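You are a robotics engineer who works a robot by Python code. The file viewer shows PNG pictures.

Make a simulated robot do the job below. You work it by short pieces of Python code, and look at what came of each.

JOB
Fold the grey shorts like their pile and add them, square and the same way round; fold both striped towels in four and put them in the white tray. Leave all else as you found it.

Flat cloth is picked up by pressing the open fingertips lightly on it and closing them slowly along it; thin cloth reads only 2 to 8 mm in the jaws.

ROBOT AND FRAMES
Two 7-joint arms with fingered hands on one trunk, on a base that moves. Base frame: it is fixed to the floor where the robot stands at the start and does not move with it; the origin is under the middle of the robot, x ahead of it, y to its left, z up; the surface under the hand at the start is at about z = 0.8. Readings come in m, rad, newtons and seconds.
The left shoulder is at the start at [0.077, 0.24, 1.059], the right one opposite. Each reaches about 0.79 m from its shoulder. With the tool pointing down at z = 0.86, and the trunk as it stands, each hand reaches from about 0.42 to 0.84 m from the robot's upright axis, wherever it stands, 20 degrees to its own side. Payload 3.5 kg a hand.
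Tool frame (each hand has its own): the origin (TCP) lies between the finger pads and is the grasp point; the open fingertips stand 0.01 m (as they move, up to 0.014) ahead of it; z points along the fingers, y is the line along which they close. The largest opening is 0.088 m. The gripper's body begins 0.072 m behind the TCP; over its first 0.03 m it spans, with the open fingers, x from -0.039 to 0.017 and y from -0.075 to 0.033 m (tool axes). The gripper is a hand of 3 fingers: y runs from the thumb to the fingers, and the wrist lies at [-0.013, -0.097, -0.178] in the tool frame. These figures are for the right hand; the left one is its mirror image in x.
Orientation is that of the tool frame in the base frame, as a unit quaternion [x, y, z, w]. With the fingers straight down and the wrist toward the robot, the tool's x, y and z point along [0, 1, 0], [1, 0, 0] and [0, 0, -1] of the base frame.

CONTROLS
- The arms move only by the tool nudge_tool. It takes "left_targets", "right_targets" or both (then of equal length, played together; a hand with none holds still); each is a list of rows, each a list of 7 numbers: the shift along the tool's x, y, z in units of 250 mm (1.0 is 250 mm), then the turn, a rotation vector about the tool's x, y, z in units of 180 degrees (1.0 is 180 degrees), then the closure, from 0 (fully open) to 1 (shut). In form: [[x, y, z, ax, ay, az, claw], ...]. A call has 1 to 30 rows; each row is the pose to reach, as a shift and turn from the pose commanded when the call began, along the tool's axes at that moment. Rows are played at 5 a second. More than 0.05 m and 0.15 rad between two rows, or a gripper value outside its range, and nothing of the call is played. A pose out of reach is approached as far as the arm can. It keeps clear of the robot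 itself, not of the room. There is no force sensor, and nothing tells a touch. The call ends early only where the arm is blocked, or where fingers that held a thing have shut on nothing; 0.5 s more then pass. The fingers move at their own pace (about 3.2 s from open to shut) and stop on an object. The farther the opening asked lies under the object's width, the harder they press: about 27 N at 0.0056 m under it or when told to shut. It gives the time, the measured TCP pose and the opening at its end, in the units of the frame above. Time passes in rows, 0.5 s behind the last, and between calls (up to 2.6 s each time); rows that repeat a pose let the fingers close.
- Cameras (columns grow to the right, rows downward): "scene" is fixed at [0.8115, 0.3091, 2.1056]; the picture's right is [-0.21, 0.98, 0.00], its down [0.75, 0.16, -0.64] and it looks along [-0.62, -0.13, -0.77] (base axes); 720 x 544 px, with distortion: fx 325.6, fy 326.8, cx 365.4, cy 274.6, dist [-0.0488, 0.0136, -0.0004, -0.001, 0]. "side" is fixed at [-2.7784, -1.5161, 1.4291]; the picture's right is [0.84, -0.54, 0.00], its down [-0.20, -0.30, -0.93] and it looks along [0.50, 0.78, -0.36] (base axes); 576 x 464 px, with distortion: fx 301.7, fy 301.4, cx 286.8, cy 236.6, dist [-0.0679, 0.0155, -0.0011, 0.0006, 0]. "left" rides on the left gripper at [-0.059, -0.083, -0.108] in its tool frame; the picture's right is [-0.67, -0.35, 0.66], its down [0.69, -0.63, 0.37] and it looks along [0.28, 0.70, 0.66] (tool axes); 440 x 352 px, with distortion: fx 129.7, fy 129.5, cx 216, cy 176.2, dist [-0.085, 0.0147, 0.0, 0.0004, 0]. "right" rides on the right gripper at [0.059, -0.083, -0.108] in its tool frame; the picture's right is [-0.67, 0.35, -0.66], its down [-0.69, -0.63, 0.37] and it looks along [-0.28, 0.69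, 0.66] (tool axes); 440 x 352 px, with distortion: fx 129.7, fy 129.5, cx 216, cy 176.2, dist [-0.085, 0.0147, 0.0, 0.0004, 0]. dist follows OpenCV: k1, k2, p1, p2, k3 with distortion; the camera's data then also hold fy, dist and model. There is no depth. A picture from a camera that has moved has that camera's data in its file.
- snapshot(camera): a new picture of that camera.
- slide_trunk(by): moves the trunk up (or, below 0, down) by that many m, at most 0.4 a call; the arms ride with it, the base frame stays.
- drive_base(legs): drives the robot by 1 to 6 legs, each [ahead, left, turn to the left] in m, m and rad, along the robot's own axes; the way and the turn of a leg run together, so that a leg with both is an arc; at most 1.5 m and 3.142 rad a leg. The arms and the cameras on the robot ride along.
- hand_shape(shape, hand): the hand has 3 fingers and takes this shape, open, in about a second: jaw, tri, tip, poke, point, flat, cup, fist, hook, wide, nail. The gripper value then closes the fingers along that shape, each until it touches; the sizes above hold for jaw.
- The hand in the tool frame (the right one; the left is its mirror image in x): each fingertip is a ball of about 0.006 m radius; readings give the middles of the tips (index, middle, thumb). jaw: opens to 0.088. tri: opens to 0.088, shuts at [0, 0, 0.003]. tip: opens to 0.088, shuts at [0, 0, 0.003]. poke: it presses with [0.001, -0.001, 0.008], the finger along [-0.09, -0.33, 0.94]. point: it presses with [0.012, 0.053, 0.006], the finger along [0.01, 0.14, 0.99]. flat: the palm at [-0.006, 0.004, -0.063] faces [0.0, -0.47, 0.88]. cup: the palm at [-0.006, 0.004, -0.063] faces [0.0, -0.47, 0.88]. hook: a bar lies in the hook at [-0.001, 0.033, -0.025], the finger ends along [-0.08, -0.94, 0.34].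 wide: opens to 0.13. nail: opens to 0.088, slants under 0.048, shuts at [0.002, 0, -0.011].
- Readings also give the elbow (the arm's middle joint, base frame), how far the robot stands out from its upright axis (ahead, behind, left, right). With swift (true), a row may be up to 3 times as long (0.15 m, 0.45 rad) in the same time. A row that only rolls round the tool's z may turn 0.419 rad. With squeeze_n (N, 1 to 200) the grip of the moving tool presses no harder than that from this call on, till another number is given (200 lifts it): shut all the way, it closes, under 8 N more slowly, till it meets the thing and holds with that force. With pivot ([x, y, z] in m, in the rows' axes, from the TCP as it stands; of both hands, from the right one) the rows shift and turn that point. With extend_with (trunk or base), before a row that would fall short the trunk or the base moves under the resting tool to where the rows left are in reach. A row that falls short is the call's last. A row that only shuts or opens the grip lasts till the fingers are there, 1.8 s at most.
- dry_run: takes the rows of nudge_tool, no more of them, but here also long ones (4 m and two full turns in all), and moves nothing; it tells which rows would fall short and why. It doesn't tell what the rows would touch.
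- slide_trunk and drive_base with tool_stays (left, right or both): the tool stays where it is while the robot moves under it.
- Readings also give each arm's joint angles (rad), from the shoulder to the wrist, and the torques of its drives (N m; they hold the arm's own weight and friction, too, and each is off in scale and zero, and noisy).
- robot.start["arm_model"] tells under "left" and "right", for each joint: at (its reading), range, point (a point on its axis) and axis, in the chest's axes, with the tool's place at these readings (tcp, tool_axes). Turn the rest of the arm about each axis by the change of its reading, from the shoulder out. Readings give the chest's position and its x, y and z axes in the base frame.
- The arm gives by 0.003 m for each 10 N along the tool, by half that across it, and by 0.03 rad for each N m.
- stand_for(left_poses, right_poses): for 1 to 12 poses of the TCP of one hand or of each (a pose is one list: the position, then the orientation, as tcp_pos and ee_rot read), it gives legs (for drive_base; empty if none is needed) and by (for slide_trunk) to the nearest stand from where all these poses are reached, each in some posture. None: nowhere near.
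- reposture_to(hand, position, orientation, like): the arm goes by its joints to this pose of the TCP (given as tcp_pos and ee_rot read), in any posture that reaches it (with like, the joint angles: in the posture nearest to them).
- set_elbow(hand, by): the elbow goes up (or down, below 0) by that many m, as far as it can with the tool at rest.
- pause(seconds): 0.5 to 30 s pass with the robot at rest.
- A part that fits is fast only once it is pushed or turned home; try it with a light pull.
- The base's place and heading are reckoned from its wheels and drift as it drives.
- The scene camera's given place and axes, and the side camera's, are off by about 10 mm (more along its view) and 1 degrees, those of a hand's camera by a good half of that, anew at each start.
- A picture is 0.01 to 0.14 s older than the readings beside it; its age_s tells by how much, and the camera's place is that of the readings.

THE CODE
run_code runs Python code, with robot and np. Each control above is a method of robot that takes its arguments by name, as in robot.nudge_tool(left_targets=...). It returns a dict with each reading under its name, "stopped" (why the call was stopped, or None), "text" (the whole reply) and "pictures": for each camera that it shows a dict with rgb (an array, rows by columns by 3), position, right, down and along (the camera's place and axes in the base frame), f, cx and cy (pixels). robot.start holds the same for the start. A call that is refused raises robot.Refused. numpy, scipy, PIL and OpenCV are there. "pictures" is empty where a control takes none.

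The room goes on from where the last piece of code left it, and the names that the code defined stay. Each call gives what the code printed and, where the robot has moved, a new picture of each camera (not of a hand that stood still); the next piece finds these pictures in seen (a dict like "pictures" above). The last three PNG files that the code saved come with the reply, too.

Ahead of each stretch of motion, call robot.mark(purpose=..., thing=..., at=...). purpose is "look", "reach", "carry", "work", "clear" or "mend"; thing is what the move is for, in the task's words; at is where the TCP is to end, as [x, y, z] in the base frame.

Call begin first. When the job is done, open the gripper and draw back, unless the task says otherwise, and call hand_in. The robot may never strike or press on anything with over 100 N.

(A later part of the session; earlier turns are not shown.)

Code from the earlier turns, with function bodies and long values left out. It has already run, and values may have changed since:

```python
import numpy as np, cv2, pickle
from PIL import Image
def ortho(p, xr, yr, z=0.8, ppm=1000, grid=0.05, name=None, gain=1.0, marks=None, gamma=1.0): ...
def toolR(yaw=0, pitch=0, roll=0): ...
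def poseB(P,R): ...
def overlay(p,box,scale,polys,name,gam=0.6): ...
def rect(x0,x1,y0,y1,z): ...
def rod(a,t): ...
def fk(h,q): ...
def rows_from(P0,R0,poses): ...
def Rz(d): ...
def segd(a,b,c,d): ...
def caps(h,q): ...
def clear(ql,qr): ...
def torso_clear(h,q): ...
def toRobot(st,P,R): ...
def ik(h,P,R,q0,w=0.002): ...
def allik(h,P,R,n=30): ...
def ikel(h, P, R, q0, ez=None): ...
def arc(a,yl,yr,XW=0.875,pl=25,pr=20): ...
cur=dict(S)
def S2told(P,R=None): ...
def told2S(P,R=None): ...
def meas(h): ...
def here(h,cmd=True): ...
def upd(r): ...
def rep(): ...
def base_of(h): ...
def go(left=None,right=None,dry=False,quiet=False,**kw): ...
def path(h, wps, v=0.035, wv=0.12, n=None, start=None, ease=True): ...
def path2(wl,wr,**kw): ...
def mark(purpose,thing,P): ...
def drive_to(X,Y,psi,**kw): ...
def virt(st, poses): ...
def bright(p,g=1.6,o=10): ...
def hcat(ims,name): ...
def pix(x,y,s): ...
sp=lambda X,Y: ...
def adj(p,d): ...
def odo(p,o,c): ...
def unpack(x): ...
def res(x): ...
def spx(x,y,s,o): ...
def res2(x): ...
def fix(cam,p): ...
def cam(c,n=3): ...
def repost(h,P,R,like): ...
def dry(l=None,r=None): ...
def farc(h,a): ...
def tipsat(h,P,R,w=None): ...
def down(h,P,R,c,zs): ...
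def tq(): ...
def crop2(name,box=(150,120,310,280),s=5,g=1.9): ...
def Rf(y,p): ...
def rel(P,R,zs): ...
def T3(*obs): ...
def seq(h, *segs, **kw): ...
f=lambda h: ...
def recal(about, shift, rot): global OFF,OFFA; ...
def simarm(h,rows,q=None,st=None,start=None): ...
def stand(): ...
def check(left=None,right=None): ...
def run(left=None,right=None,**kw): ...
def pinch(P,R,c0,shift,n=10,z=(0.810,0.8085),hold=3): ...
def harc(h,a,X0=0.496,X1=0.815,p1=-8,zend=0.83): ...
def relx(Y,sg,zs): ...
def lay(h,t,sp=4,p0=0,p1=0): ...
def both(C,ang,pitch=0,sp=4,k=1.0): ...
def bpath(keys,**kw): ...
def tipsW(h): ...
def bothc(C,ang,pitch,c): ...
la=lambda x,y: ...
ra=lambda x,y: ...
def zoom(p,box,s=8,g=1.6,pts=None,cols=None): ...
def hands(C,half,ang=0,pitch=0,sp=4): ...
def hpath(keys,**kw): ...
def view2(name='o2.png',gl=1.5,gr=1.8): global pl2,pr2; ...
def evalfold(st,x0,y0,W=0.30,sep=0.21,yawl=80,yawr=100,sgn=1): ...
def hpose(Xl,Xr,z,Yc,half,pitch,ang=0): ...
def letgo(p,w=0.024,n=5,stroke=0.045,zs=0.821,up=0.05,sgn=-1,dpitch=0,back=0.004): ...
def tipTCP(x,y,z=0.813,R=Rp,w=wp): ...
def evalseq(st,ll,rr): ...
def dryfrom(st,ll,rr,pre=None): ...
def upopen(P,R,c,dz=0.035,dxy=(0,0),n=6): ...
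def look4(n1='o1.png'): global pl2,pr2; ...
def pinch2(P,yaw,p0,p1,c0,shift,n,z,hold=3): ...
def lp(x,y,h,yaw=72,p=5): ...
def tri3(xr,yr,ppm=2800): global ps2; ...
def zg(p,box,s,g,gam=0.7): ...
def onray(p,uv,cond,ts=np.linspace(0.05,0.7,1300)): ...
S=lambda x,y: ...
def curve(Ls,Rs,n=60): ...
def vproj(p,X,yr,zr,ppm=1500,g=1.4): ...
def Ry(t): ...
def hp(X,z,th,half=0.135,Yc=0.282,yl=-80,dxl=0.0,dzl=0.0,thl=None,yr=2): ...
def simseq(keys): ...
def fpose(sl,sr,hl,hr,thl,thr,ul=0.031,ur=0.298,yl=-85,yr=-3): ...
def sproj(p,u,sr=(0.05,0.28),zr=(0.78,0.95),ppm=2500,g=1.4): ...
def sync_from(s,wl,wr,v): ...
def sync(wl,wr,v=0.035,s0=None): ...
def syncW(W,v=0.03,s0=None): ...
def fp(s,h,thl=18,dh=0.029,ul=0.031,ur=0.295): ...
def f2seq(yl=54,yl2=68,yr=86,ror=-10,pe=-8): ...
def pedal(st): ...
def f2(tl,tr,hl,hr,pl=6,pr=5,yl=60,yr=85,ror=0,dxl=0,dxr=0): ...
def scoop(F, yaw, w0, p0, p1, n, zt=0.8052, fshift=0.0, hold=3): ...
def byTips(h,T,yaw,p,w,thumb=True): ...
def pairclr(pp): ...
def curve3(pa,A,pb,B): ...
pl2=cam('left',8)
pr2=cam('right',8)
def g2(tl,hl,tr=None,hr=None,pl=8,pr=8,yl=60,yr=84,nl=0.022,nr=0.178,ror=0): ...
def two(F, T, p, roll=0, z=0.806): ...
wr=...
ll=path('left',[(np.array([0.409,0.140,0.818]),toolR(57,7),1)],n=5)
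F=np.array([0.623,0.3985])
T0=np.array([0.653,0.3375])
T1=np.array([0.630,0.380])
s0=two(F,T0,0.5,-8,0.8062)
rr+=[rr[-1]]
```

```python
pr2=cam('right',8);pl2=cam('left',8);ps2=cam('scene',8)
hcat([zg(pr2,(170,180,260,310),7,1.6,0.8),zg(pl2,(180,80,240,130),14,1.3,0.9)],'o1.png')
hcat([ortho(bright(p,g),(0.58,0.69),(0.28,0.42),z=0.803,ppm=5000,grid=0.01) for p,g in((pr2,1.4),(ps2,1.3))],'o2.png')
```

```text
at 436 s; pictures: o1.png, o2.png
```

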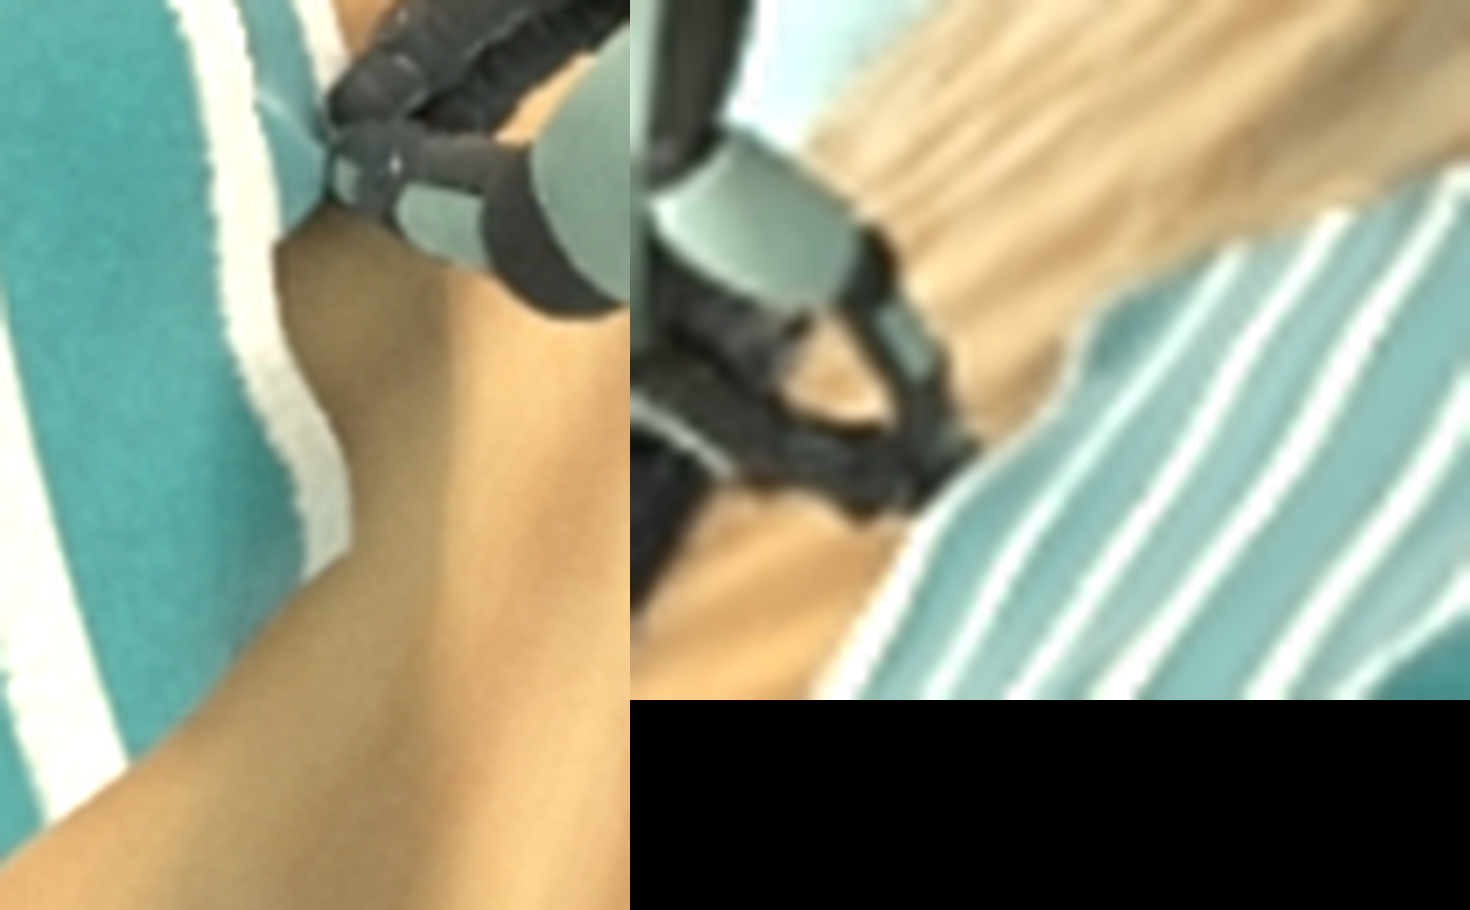

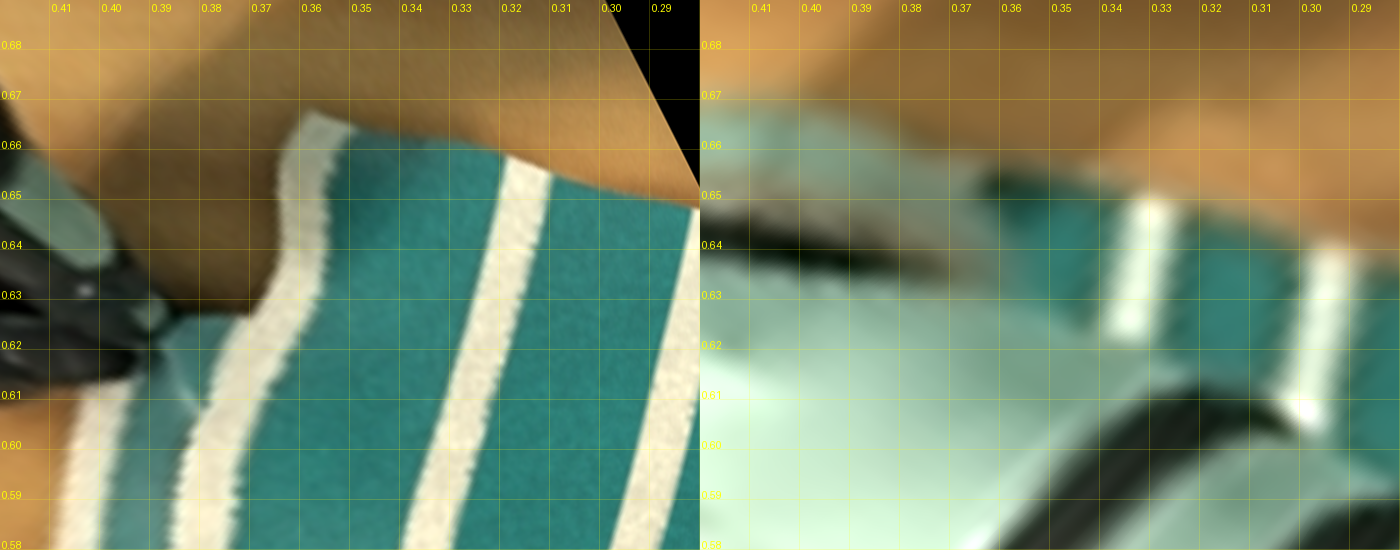

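```python
P,R=here('right')
F=np.array([0.6505,0.3625]);T0=np.array([0.6395,0.3125])
s0=two(F,T0,0.7,0,0.8048)
print(np.round(s0[0],4),np.round(tipsat('right',s0[0],s0[1],(1-s0[2])*0.088),4))
rr=path('right',[(P+[0,0,0.006],R,0.8),(P+[0.006,-0.012,0.026],toolR(100,2,-5),0.68),(s0[0]+[0,0,0.024],s0[1],s0[2])],n=9)
if check(None,rr):
    mark('mend','teal towel, top far left corner',s0[0])
    go(right=rr)
    pr2=cam('right',6);pl2=cam('left',4);ps2=cam('scene',4)
    tp=tipsat('right',s0[0],s0[1])
    hcat([ortho(bright(p,g),(0.58,0.69),(0.28,0.42),z=0.804,ppm=5000,grid=0.01,marks=list(tp[:,:2])) for p,g in((pr2,1.4),(ps2,1.3))],'o2.png')
```

```text
[0.644  0.3377 0.8073] [[0.6452 0.3637 0.8057]
 [0.658  0.3608 0.8048]
 [0.6382 0.3128 0.8071]]
every row is in reach | right n9 elbow z>=1.03 Y -0.03..0.04 j4<=1.10 err 0.000
t 438.8 stopped None stand [ 1.5000e-02 -9.1000e-02  5.3727e+01] chest z 1.0671
left [0.4088 0.1404 0.8181] w 0.0026 cmd-meas [ 0.2 -0.4 -0.1] rot 0.005 yaw 57 z [ 0.07  0.11 -0.99] q [ 1.9  -0.02 -1.55  1.54  1.55 -2.04  2.76] elbow [0.16 0.26 1.06]
right [0.6432 0.3387 0.8318] w 0.0374 cmd-meas [ 0.8 -1.1 -0.5] rot 0.005 yaw 78 z [-0.    0.01 -1.  ] q [ 1.69  1.   -1.65  1.09  2.03 -0.71  0.17] elbow [ 0.54 -0.03  1.09]
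at 439 s; pictures: scene, right, side, o2.png
```

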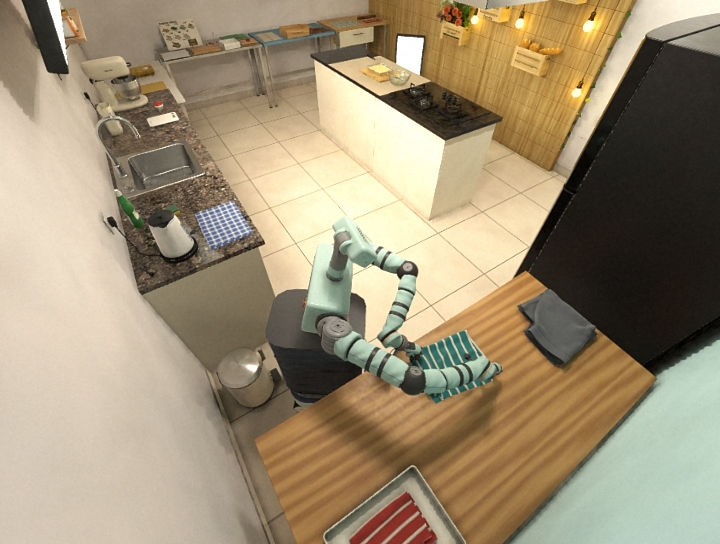

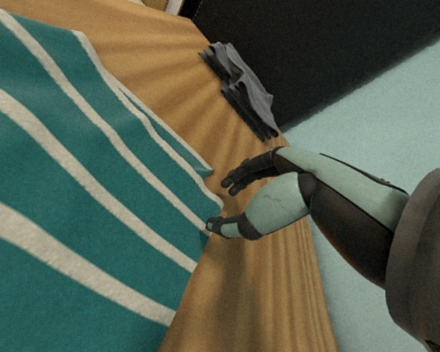

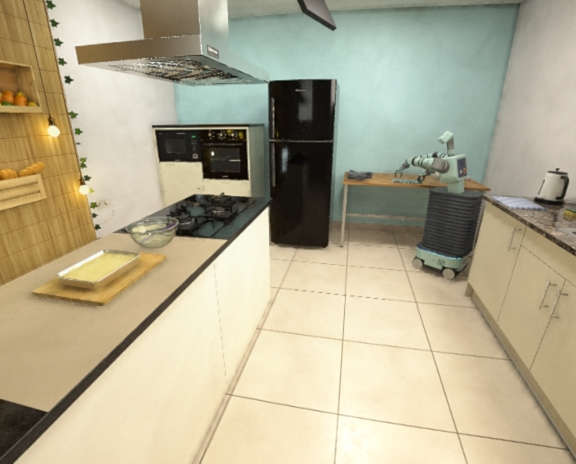

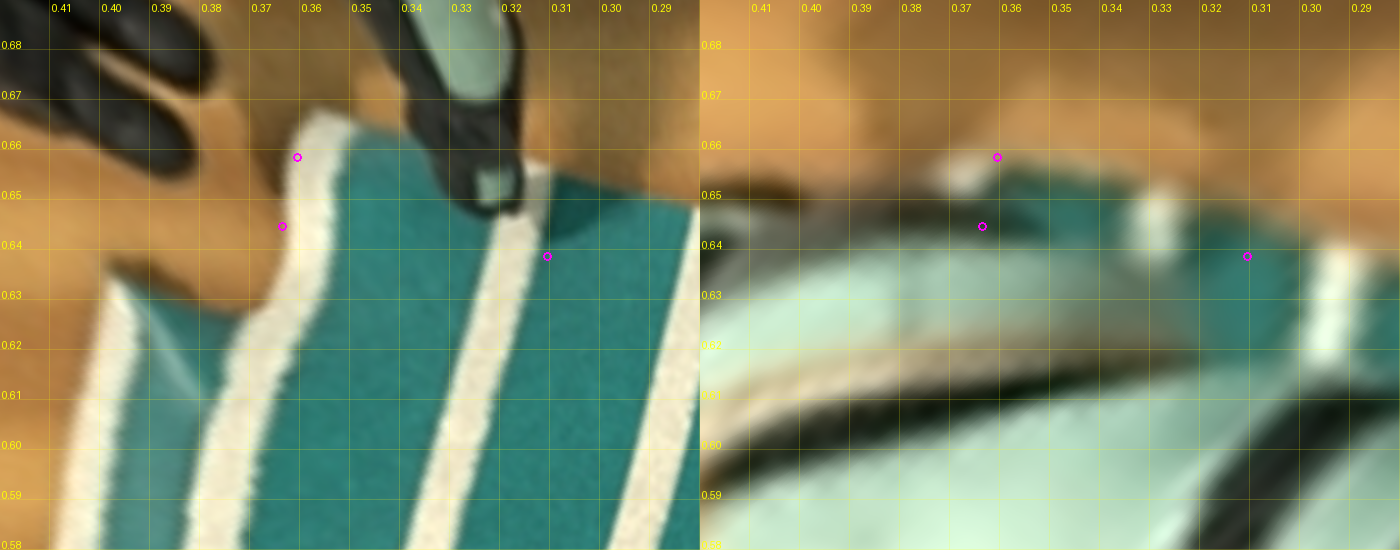

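```python
F=np.array([0.650,0.3595]);T0=np.array([0.639,0.308]);dd=(F-T0)/np.linalg.norm(F-T0)
s0=two(F,T0,1.3,0,0.8048)
rr=[(s0[0]+[0,0,dz],s0[1],s0[2]) for dz in (0.017,0.010,0.004,0.001)]
F1=T0+dd*0.016;T1=T0+dd*0.004
rr+=[two(F+(F1-F)*i/14,T0+(T1-T0)*i/14,1.3,0,0.8048+0.0006*i/14) for i in range(1,15)]
rr+=[(rr[-1][0],rr[-1][1],1)]*3
if check(None,rr):
    mark('mend','teal towel, top far left corner',rr[-1][0])
    go(right=rr)
    print(cur['right_fingertips'])
    pr2=cam('right',6);pl2=cam('left',4)
    hcat([zg(pr2,(150,130,270,280),6,1.7,0.75),zg(pl2,(180,70,260,140),12,1.3,0.9)],'o1.png')
```

```text
every row is in reach | right n21 elbow z>=1.07 Y -0.04..-0.03 j4<=1.21 err 0.000
t 443.1 stopped None stand [ 1.4000e-02 -9.1000e-02  5.3727e+01] chest z 1.0671
left [0.4086 0.1404 0.8182] w 0.0026 cmd-meas [ 0.4 -0.4 -0.2] rot 0.005 yaw 57 z [ 0.07  0.11 -0.99] q [ 1.9  -0.02 -1.55  1.54  1.55 -2.04  2.76] elbow [0.16 0.26 1.06]
right [0.6396 0.3188 0.8091] w 0.0064 cmd-meas [ 0.5 -0.8 -1.2] rot 0.005 yaw 78 z [ 0.    0.02 -1.  ] q [ 1.65  1.05 -1.67  1.2   1.93 -0.62  0.21] elbow [ 0.55 -0.04  1.08]
[[0.0058, 0.0064, 0.0022], [-0.01, 0.0089, 0.002], [0.0014, -0.0038, 0.0001]]
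at 443 s; pictures: scene, right, side, o1.png
```

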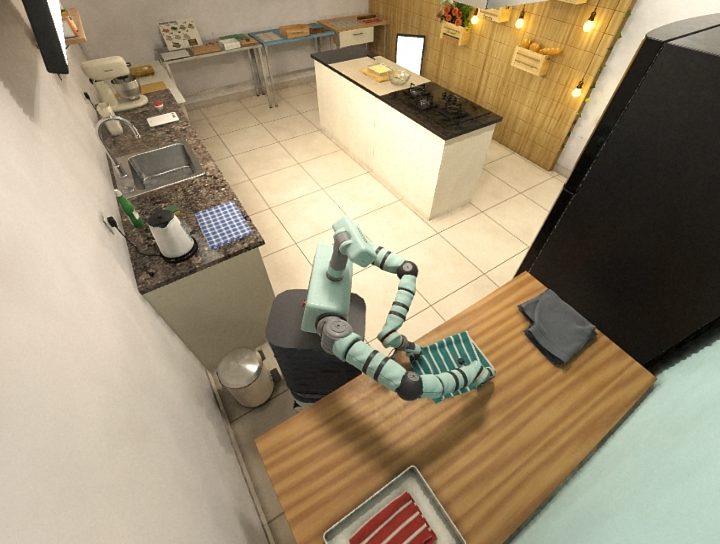

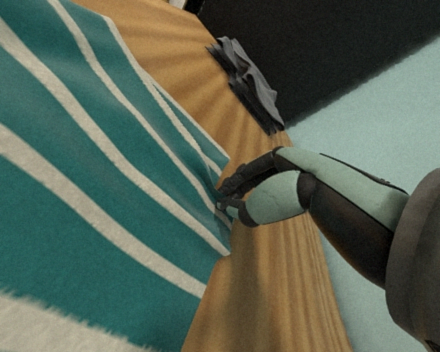

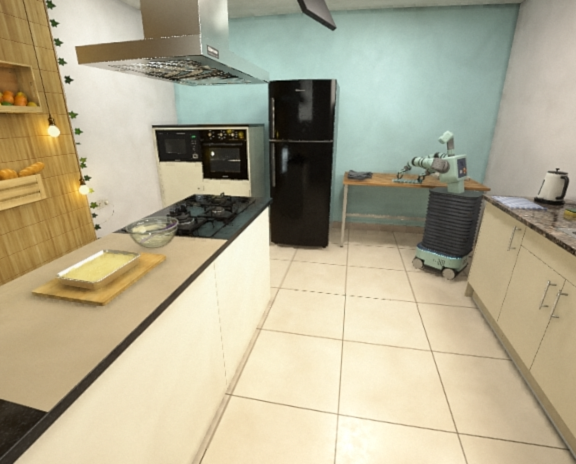

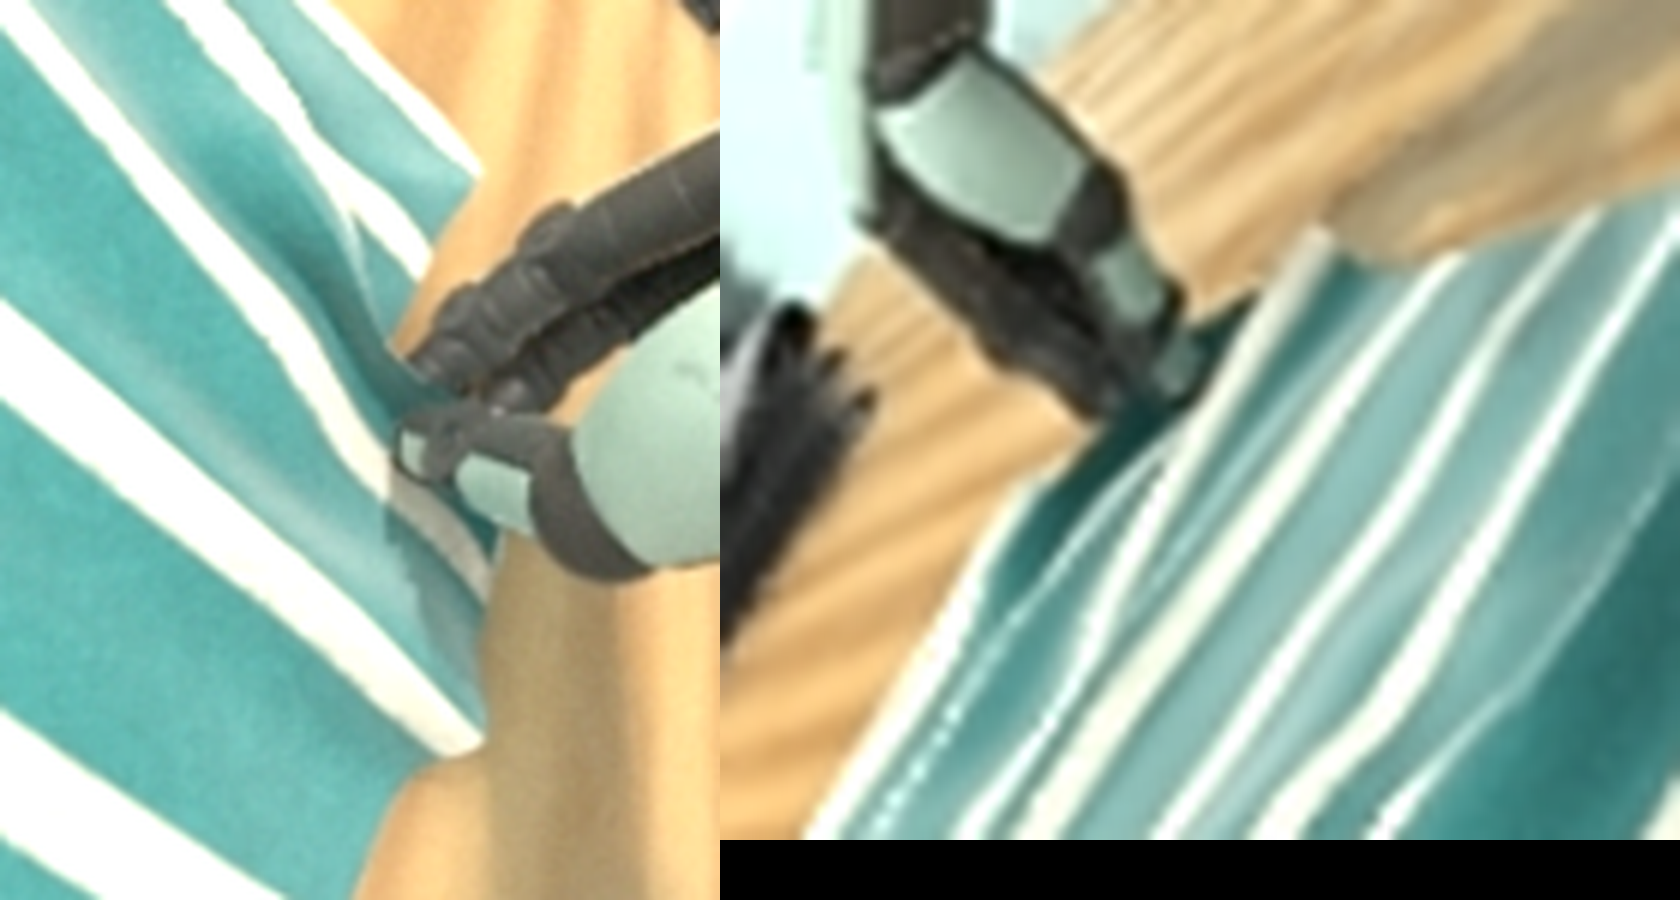

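```python
wr=[(np.array([0.628,0.322,0.85]),toolR(79,2),1),(np.array([0.598,0.345,0.885]),toolR(82,3),1),(np.array([0.603,0.366,0.85]),toolR(84,2),1),(np.array([0.610,0.369,0.828]),toolR(84,1.5),1)]
rr=path('right',wr,v=0.014)
if check(None,rr):
    mark('mend','teal towel, top far left corner',wr[-1][0])
    go(right=rr)
    view2();ps2=cam('scene',5)
    hcat([ortho(bright(p,g),(0.36,0.70),(0.08,0.48),z=0.806,ppm=1450,grid=0.02) for p,g in((pl2,1.5),(pr2,1.7),(ps2,1.3))],'o1.png')
```

```text
every row is in reach | right n14 elbow z>=1.07 Y -0.05..-0.00 j4<=1.33 err 0.000
t 446.2 stopped None stand [ 1.5000e-02 -9.0000e-02  5.3727e+01] chest z 1.0659
left [0.4089 0.1404 0.8181] w 0.0026 cmd-meas [ 0.1 -0.4 -0.1] rot 0.005 yaw 57 z [ 0.07  0.11 -0.99] q [ 1.91 -0.02 -1.55  1.55  1.56 -2.04  2.76] elbow [0.16 0.26 1.06]
right [0.6098 0.3696 0.8283] w 0.0062 cmd-meas [ 0.2 -0.6 -0.3] rot 0.005 yaw 84 z [ 0.    0.03 -1.  ] q [ 1.68  0.91 -1.59  1.05  2.04 -0.73  0.08] elbow [ 0.53 -0.    1.08]
at 447 s; pictures: scene, right, side, o2.png, o1.png
```

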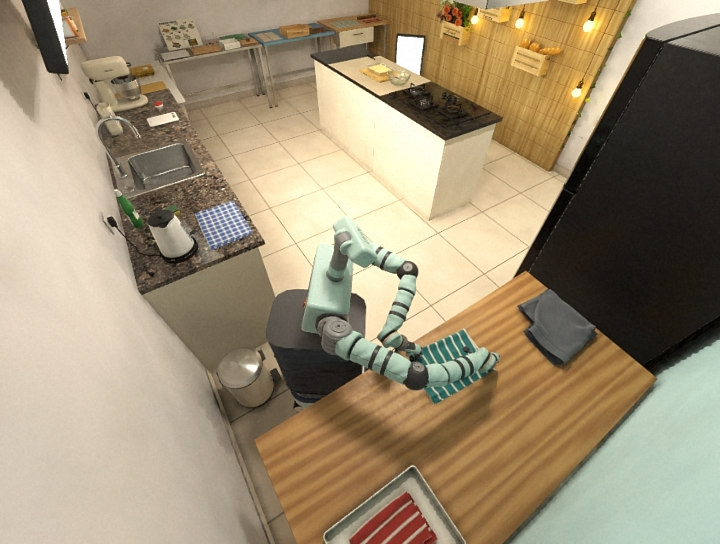

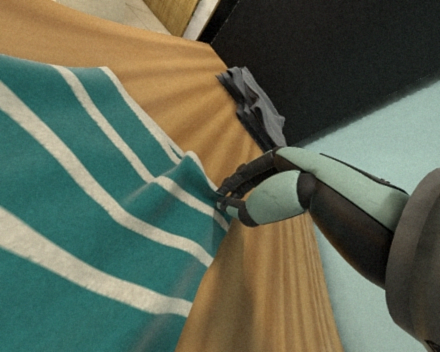

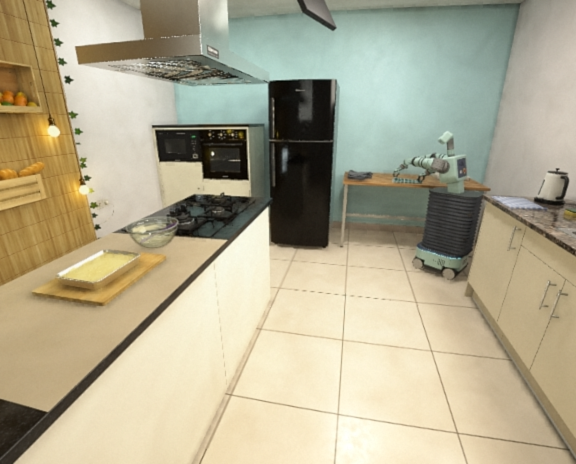

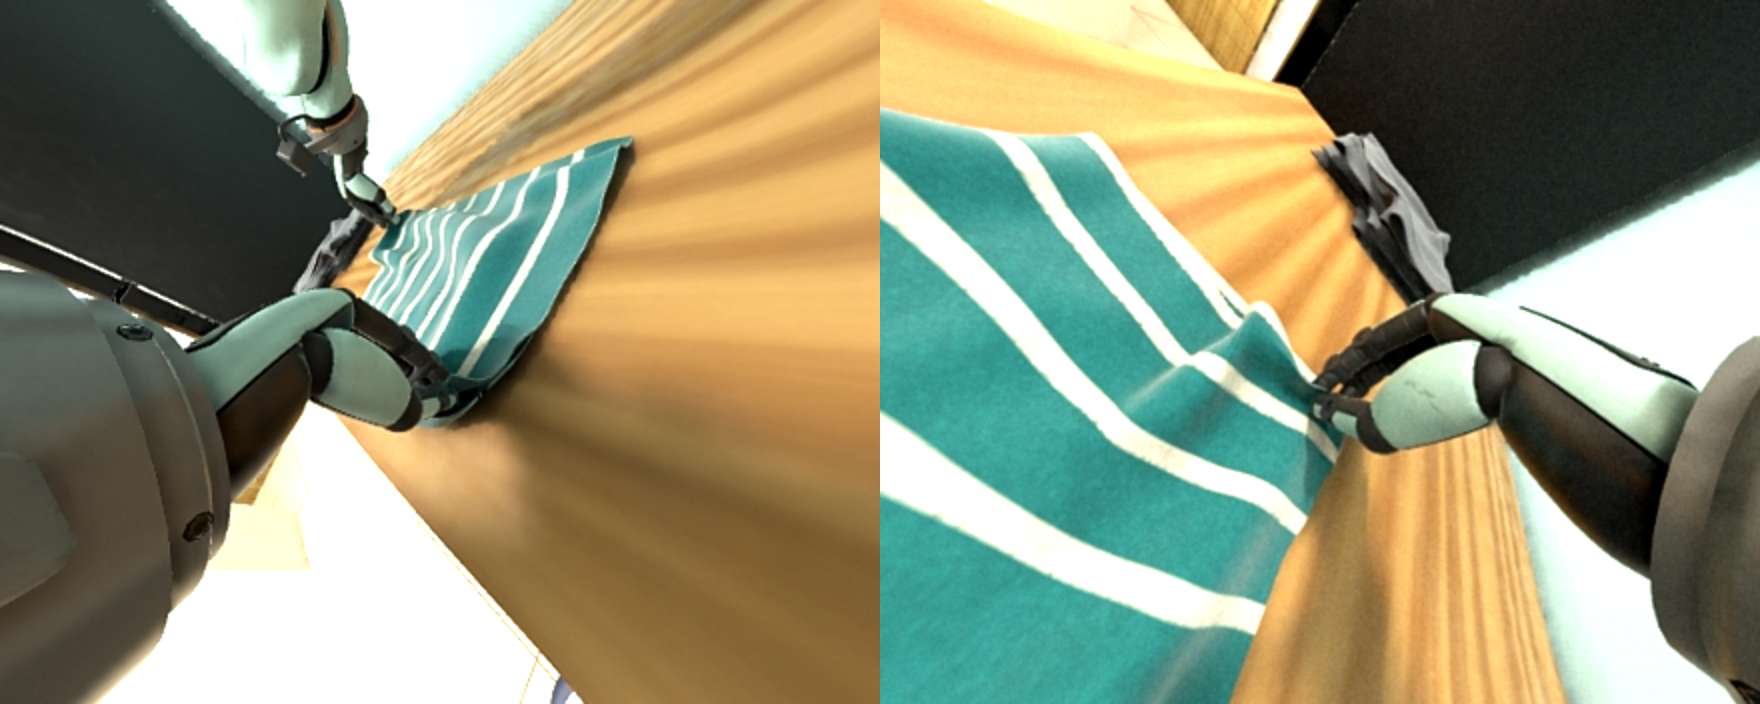

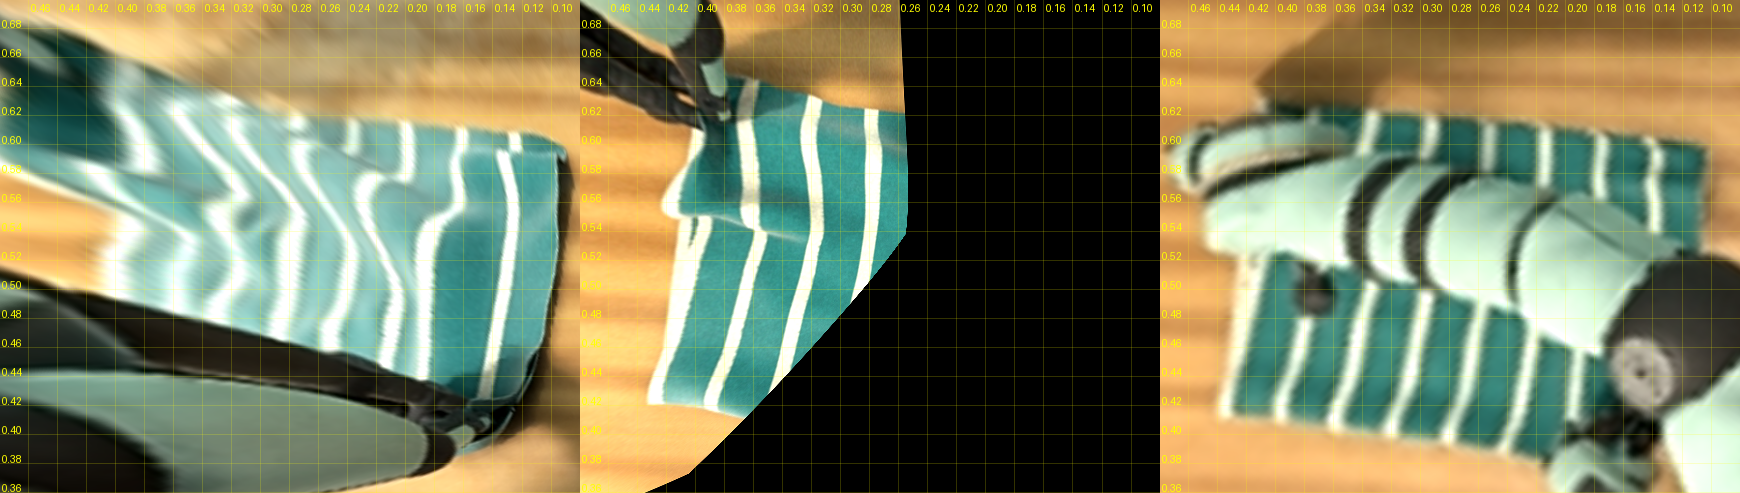

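```python
Pd=np.array([0.611,0.369,0.8135]);Rd=toolR(84,1.0);dy=np.r_[Rd[:2,1],0]
rr=path('right',[(Pd,Rd,1)],n=3)
for i in range(1,7):
    t=i/6;rr.append((Pd+dy*0.016*t,Rd,1-0.032*t/0.088))
Q=rr[-1][0];c=rr[-1][2]
for s_,z in [(0.007,0.818),(0.018,0.820),(0.030,0.821),(0.038,0.826),(0.04,0.845),(0.036,0.868)]:
    q=Q+dy*s_;q[2]=z;rr.append((q,toolR(84,3),c))
if check(None,rr):
    mark('clear','teal towel, top far left corner',rr[-1][0])
    go(right=rr)
    view2();ps2=cam('scene',5)
    hcat([ortho(bright(p,g),(0.36,0.70),(0.08,0.48),z=0.806,ppm=1450,grid=0.02) for p,g in((pl2,1.5),(pr2,1.7),(ps2,1.3))],'o1.png')
```

```text
every row is in reach | right n15 elbow z>=1.04 Y -0.00..0.06 j4<=1.05 err 0.000
t 450.3 stopped None stand [ 1.5000e-02 -9.0000e-02  5.3733e+01] chest z 1.066
left [0.4087 0.1402 0.818 ] w 0.0026 cmd-meas [ 0.3 -0.2 -0. ] rot 0.005 yaw 57 z [ 0.07  0.11 -0.99] q [ 1.91 -0.02 -1.55  1.55  1.56 -2.04  2.76] elbow [0.16 0.26 1.06]
right [0.6165 0.4219 0.8678] w 0.0322 cmd-meas [-0.1 -1.1  0.2] rot 0.004 yaw 84 z [ 0.01  0.05 -1.  ] q [ 1.71  0.69 -1.43  0.64  2.15 -0.93 -0.07] elbow [0.49 0.05 1.07]
at 450 s; pictures: scene, right, side, o2.png, o1.png
```

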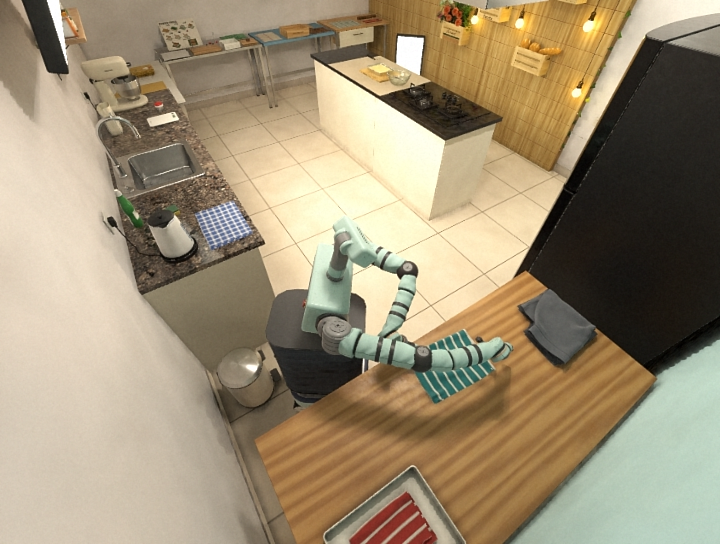

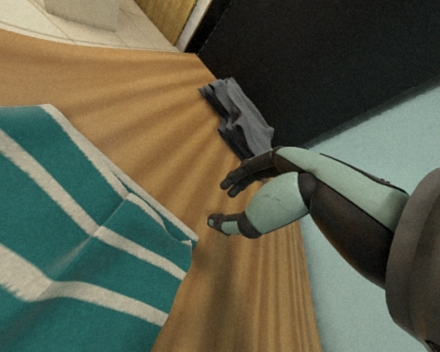

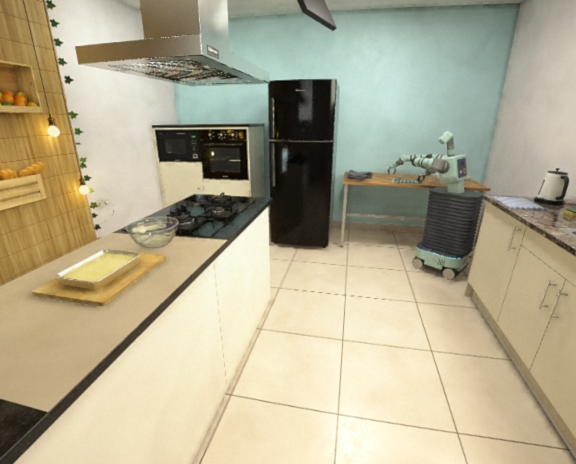

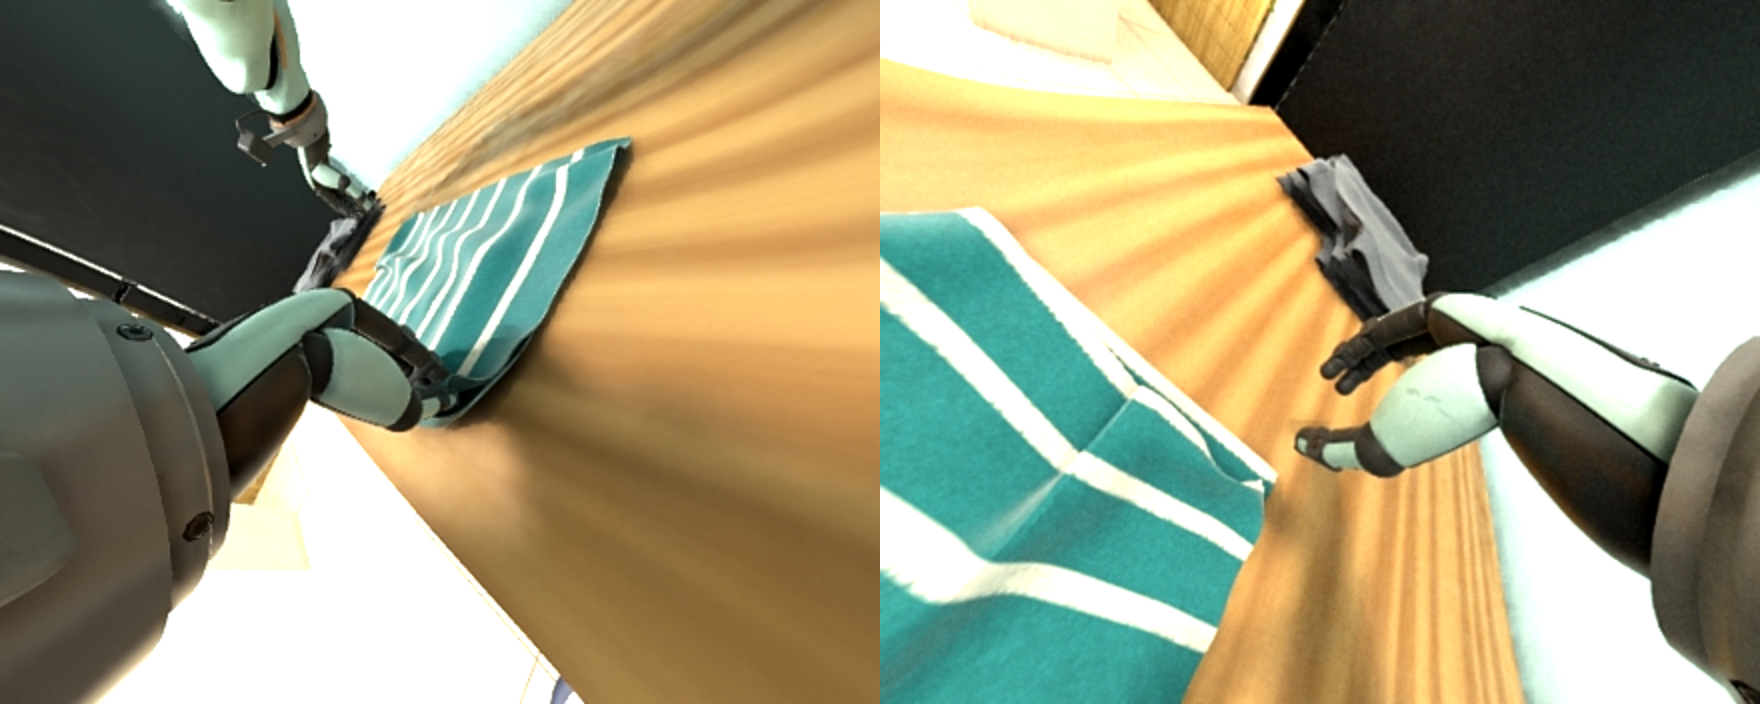

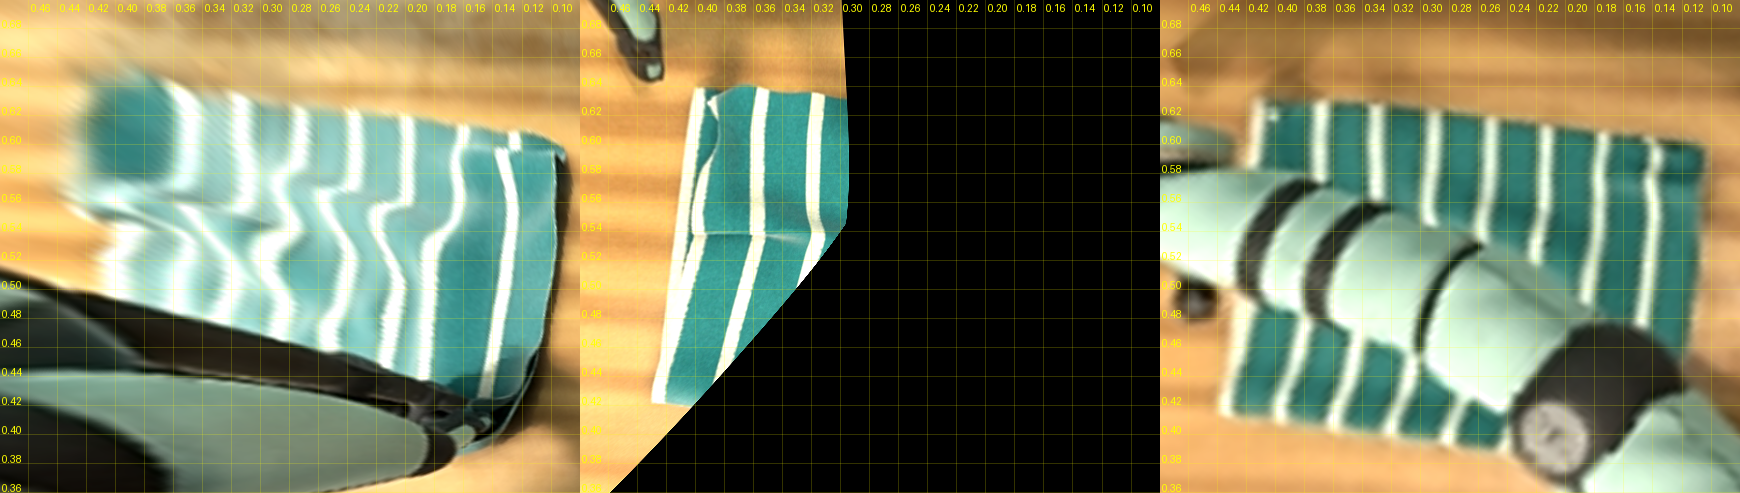

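```python
Lh=here('left')+(1,)
wl=[(np.array([0.409,0.143,0.826]),toolR(57,7),1),(np.array([0.411,0.157,0.865]),toolR(55,6),1),(np.array([0.412,0.170,0.885]),toolR(54,5),1)]
wr=[(np.array([0.595,0.27,0.885]),toolR(85,9),0.42),byTips('right',(0.545,0.085,0.85),86,17,0.068),byTips('right',(0.494,0.078,0.820),86,20,0.07)]
pp=sync(wl,wr,0.026)
print(pairclr(pp))
if check(**pp):
    mark('reach','teal towel, far right corner (both layers)',wr[-1][0])
    go(**pp)
    pl2=cam('left',6);pr2=cam('right',6)
    hcat([zg(pl2,(200,90,400,270),4,1.7,0.65),zg(pr2,(90,110,270,270),5,2.0,0.6)],'o1.png')
```

```text
0.032828237519749406
every row is in reach | left n17 elbow z>=1.06 Y 0.27..0.30 j4<=1.63 err 0.000 | right n17 elbow z>=1.07 Y -0.28..0.03 j4<=2.39 err 0.000
t 454.7 stopped None stand [ 1.4000e-02 -9.2000e-02  5.3727e+01] chest z 1.0664
left [0.4117 0.17   0.8849] w 0.0026 cmd-meas [ 0.3 -0.   0.1] rot 0.003 yaw 54 z [ 0.05  0.07 -1.  ] q [ 1.97  0.14 -1.42  1.62  1.63 -2.02  2.59] elbow [0.14 0.3  1.1 ]
right [0.4962 0.1161 0.8358] w 0.0694 cmd-meas [ 0.4 -0.3  0.1] rot 0.005 yaw 86 z [ 0.03  0.34 -0.94] q [ 1.08  1.83 -1.35  2.38  0.01 -0.33  1.7 ] elbow [ 0.53 -0.28  1.13]
at 455 s; pictures: scene, right, left, side, o1.png
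```

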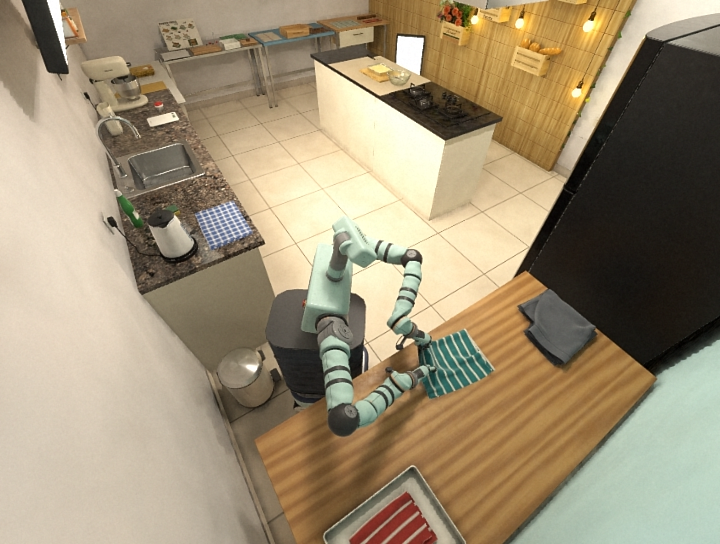

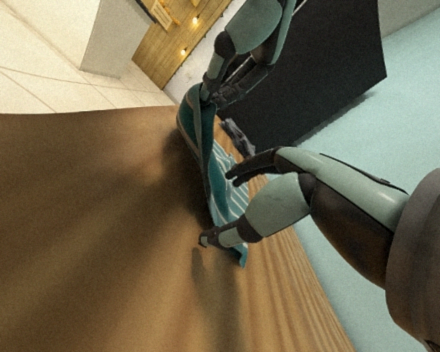

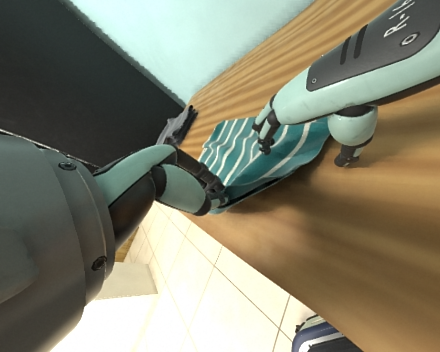

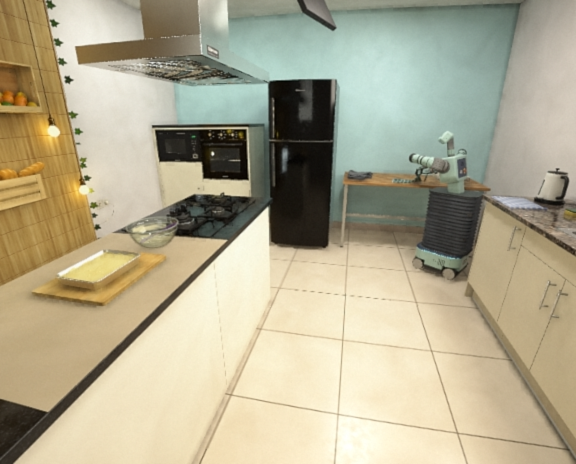

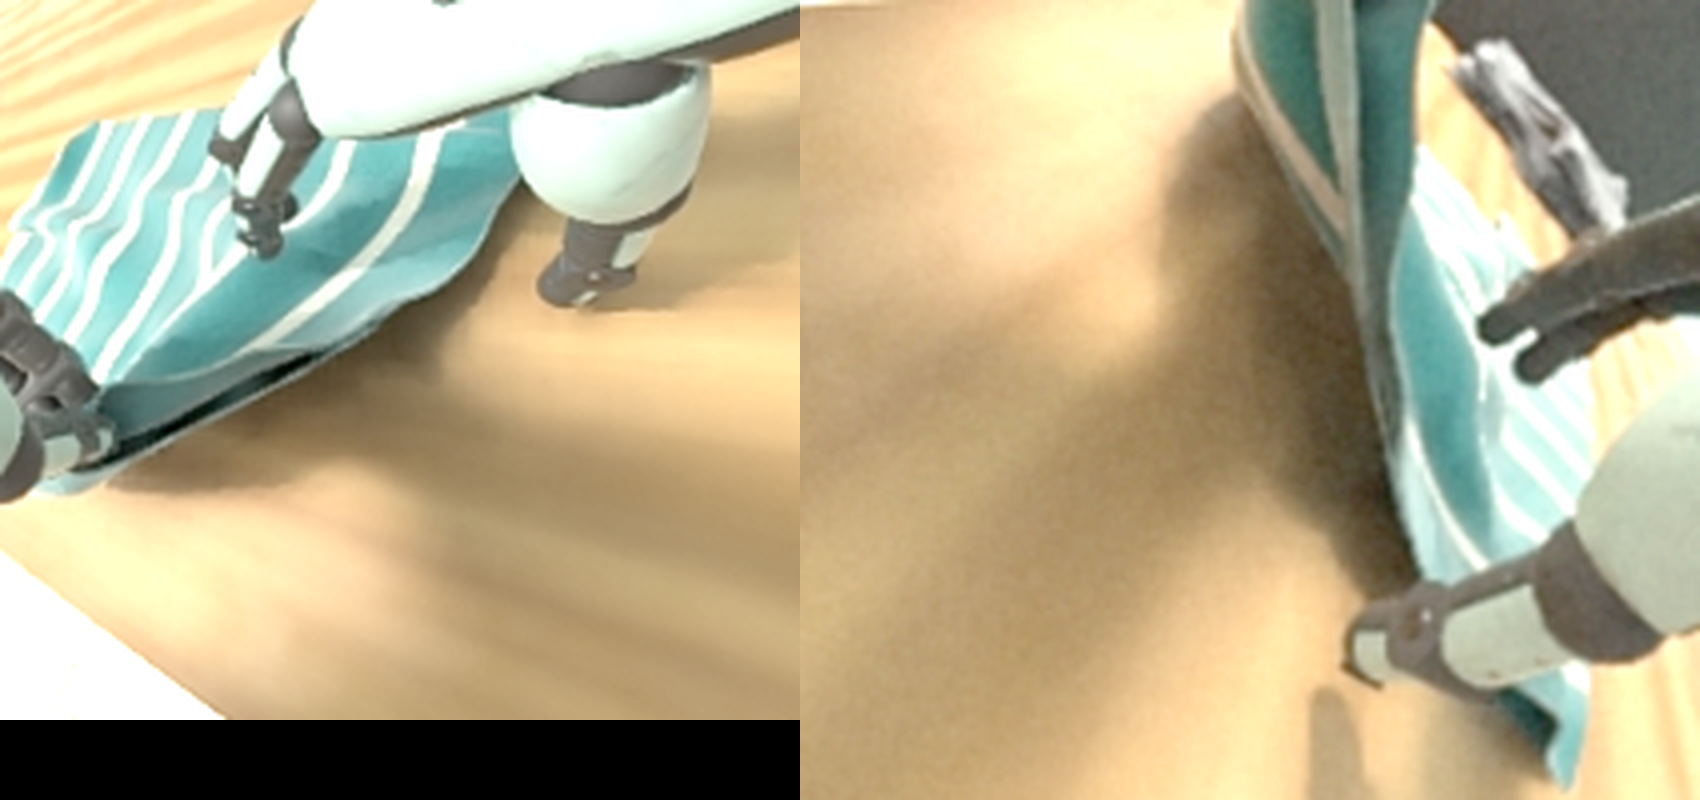

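```python
pl2=cam('left');pr2=cam('right');ps=cam('scene')
Image.fromarray(bright(pl2,1.5)['rgb'] if isinstance(bright(pl2,1.5),dict) else bright(pl2,1.5)).resize((1320,1056),Image.BICUBIC).save('l.png')
Image.fromarray(bright(pr2,1.8)['rgb'] if isinstance(bright(pr2,1.8),dict) else bright(pr2,1.8)).resize((1320,1056),Image.BICUBIC).save('r.png')
ortho(ps,(0.3,1.05),(-0.55,0.6),z=0.805,ppm=1000,name='s.png')
rep()
```

```text
t 454.7 stopped None stand [ 1.4000e-02 -9.2000e-02  5.3727e+01] chest z 1.0664
left [0.4117 0.17   0.8849] w 0.0026 cmd-meas [ 0.3 -0.   0.1] rot 0.003 yaw 54 z [ 0.05  0.07 -1.  ] q [ 1.97  0.14 -1.42  1.62  1.63 -2.02  2.59] elbow [0.14 0.3  1.1 ]
right [0.4962 0.1161 0.8358] w 0.0694 cmd-meas [ 0.4 -0.3  0.1] rot 0.005 yaw 86 z [ 0.03  0.34 -0.94] q [ 1.08  1.83 -1.35  2.38  0.01 -0.33  1.7 ] elbow [ 0.53 -0.28  1.13]
at 455 s; pictures: l.png, r.png, s.png
```

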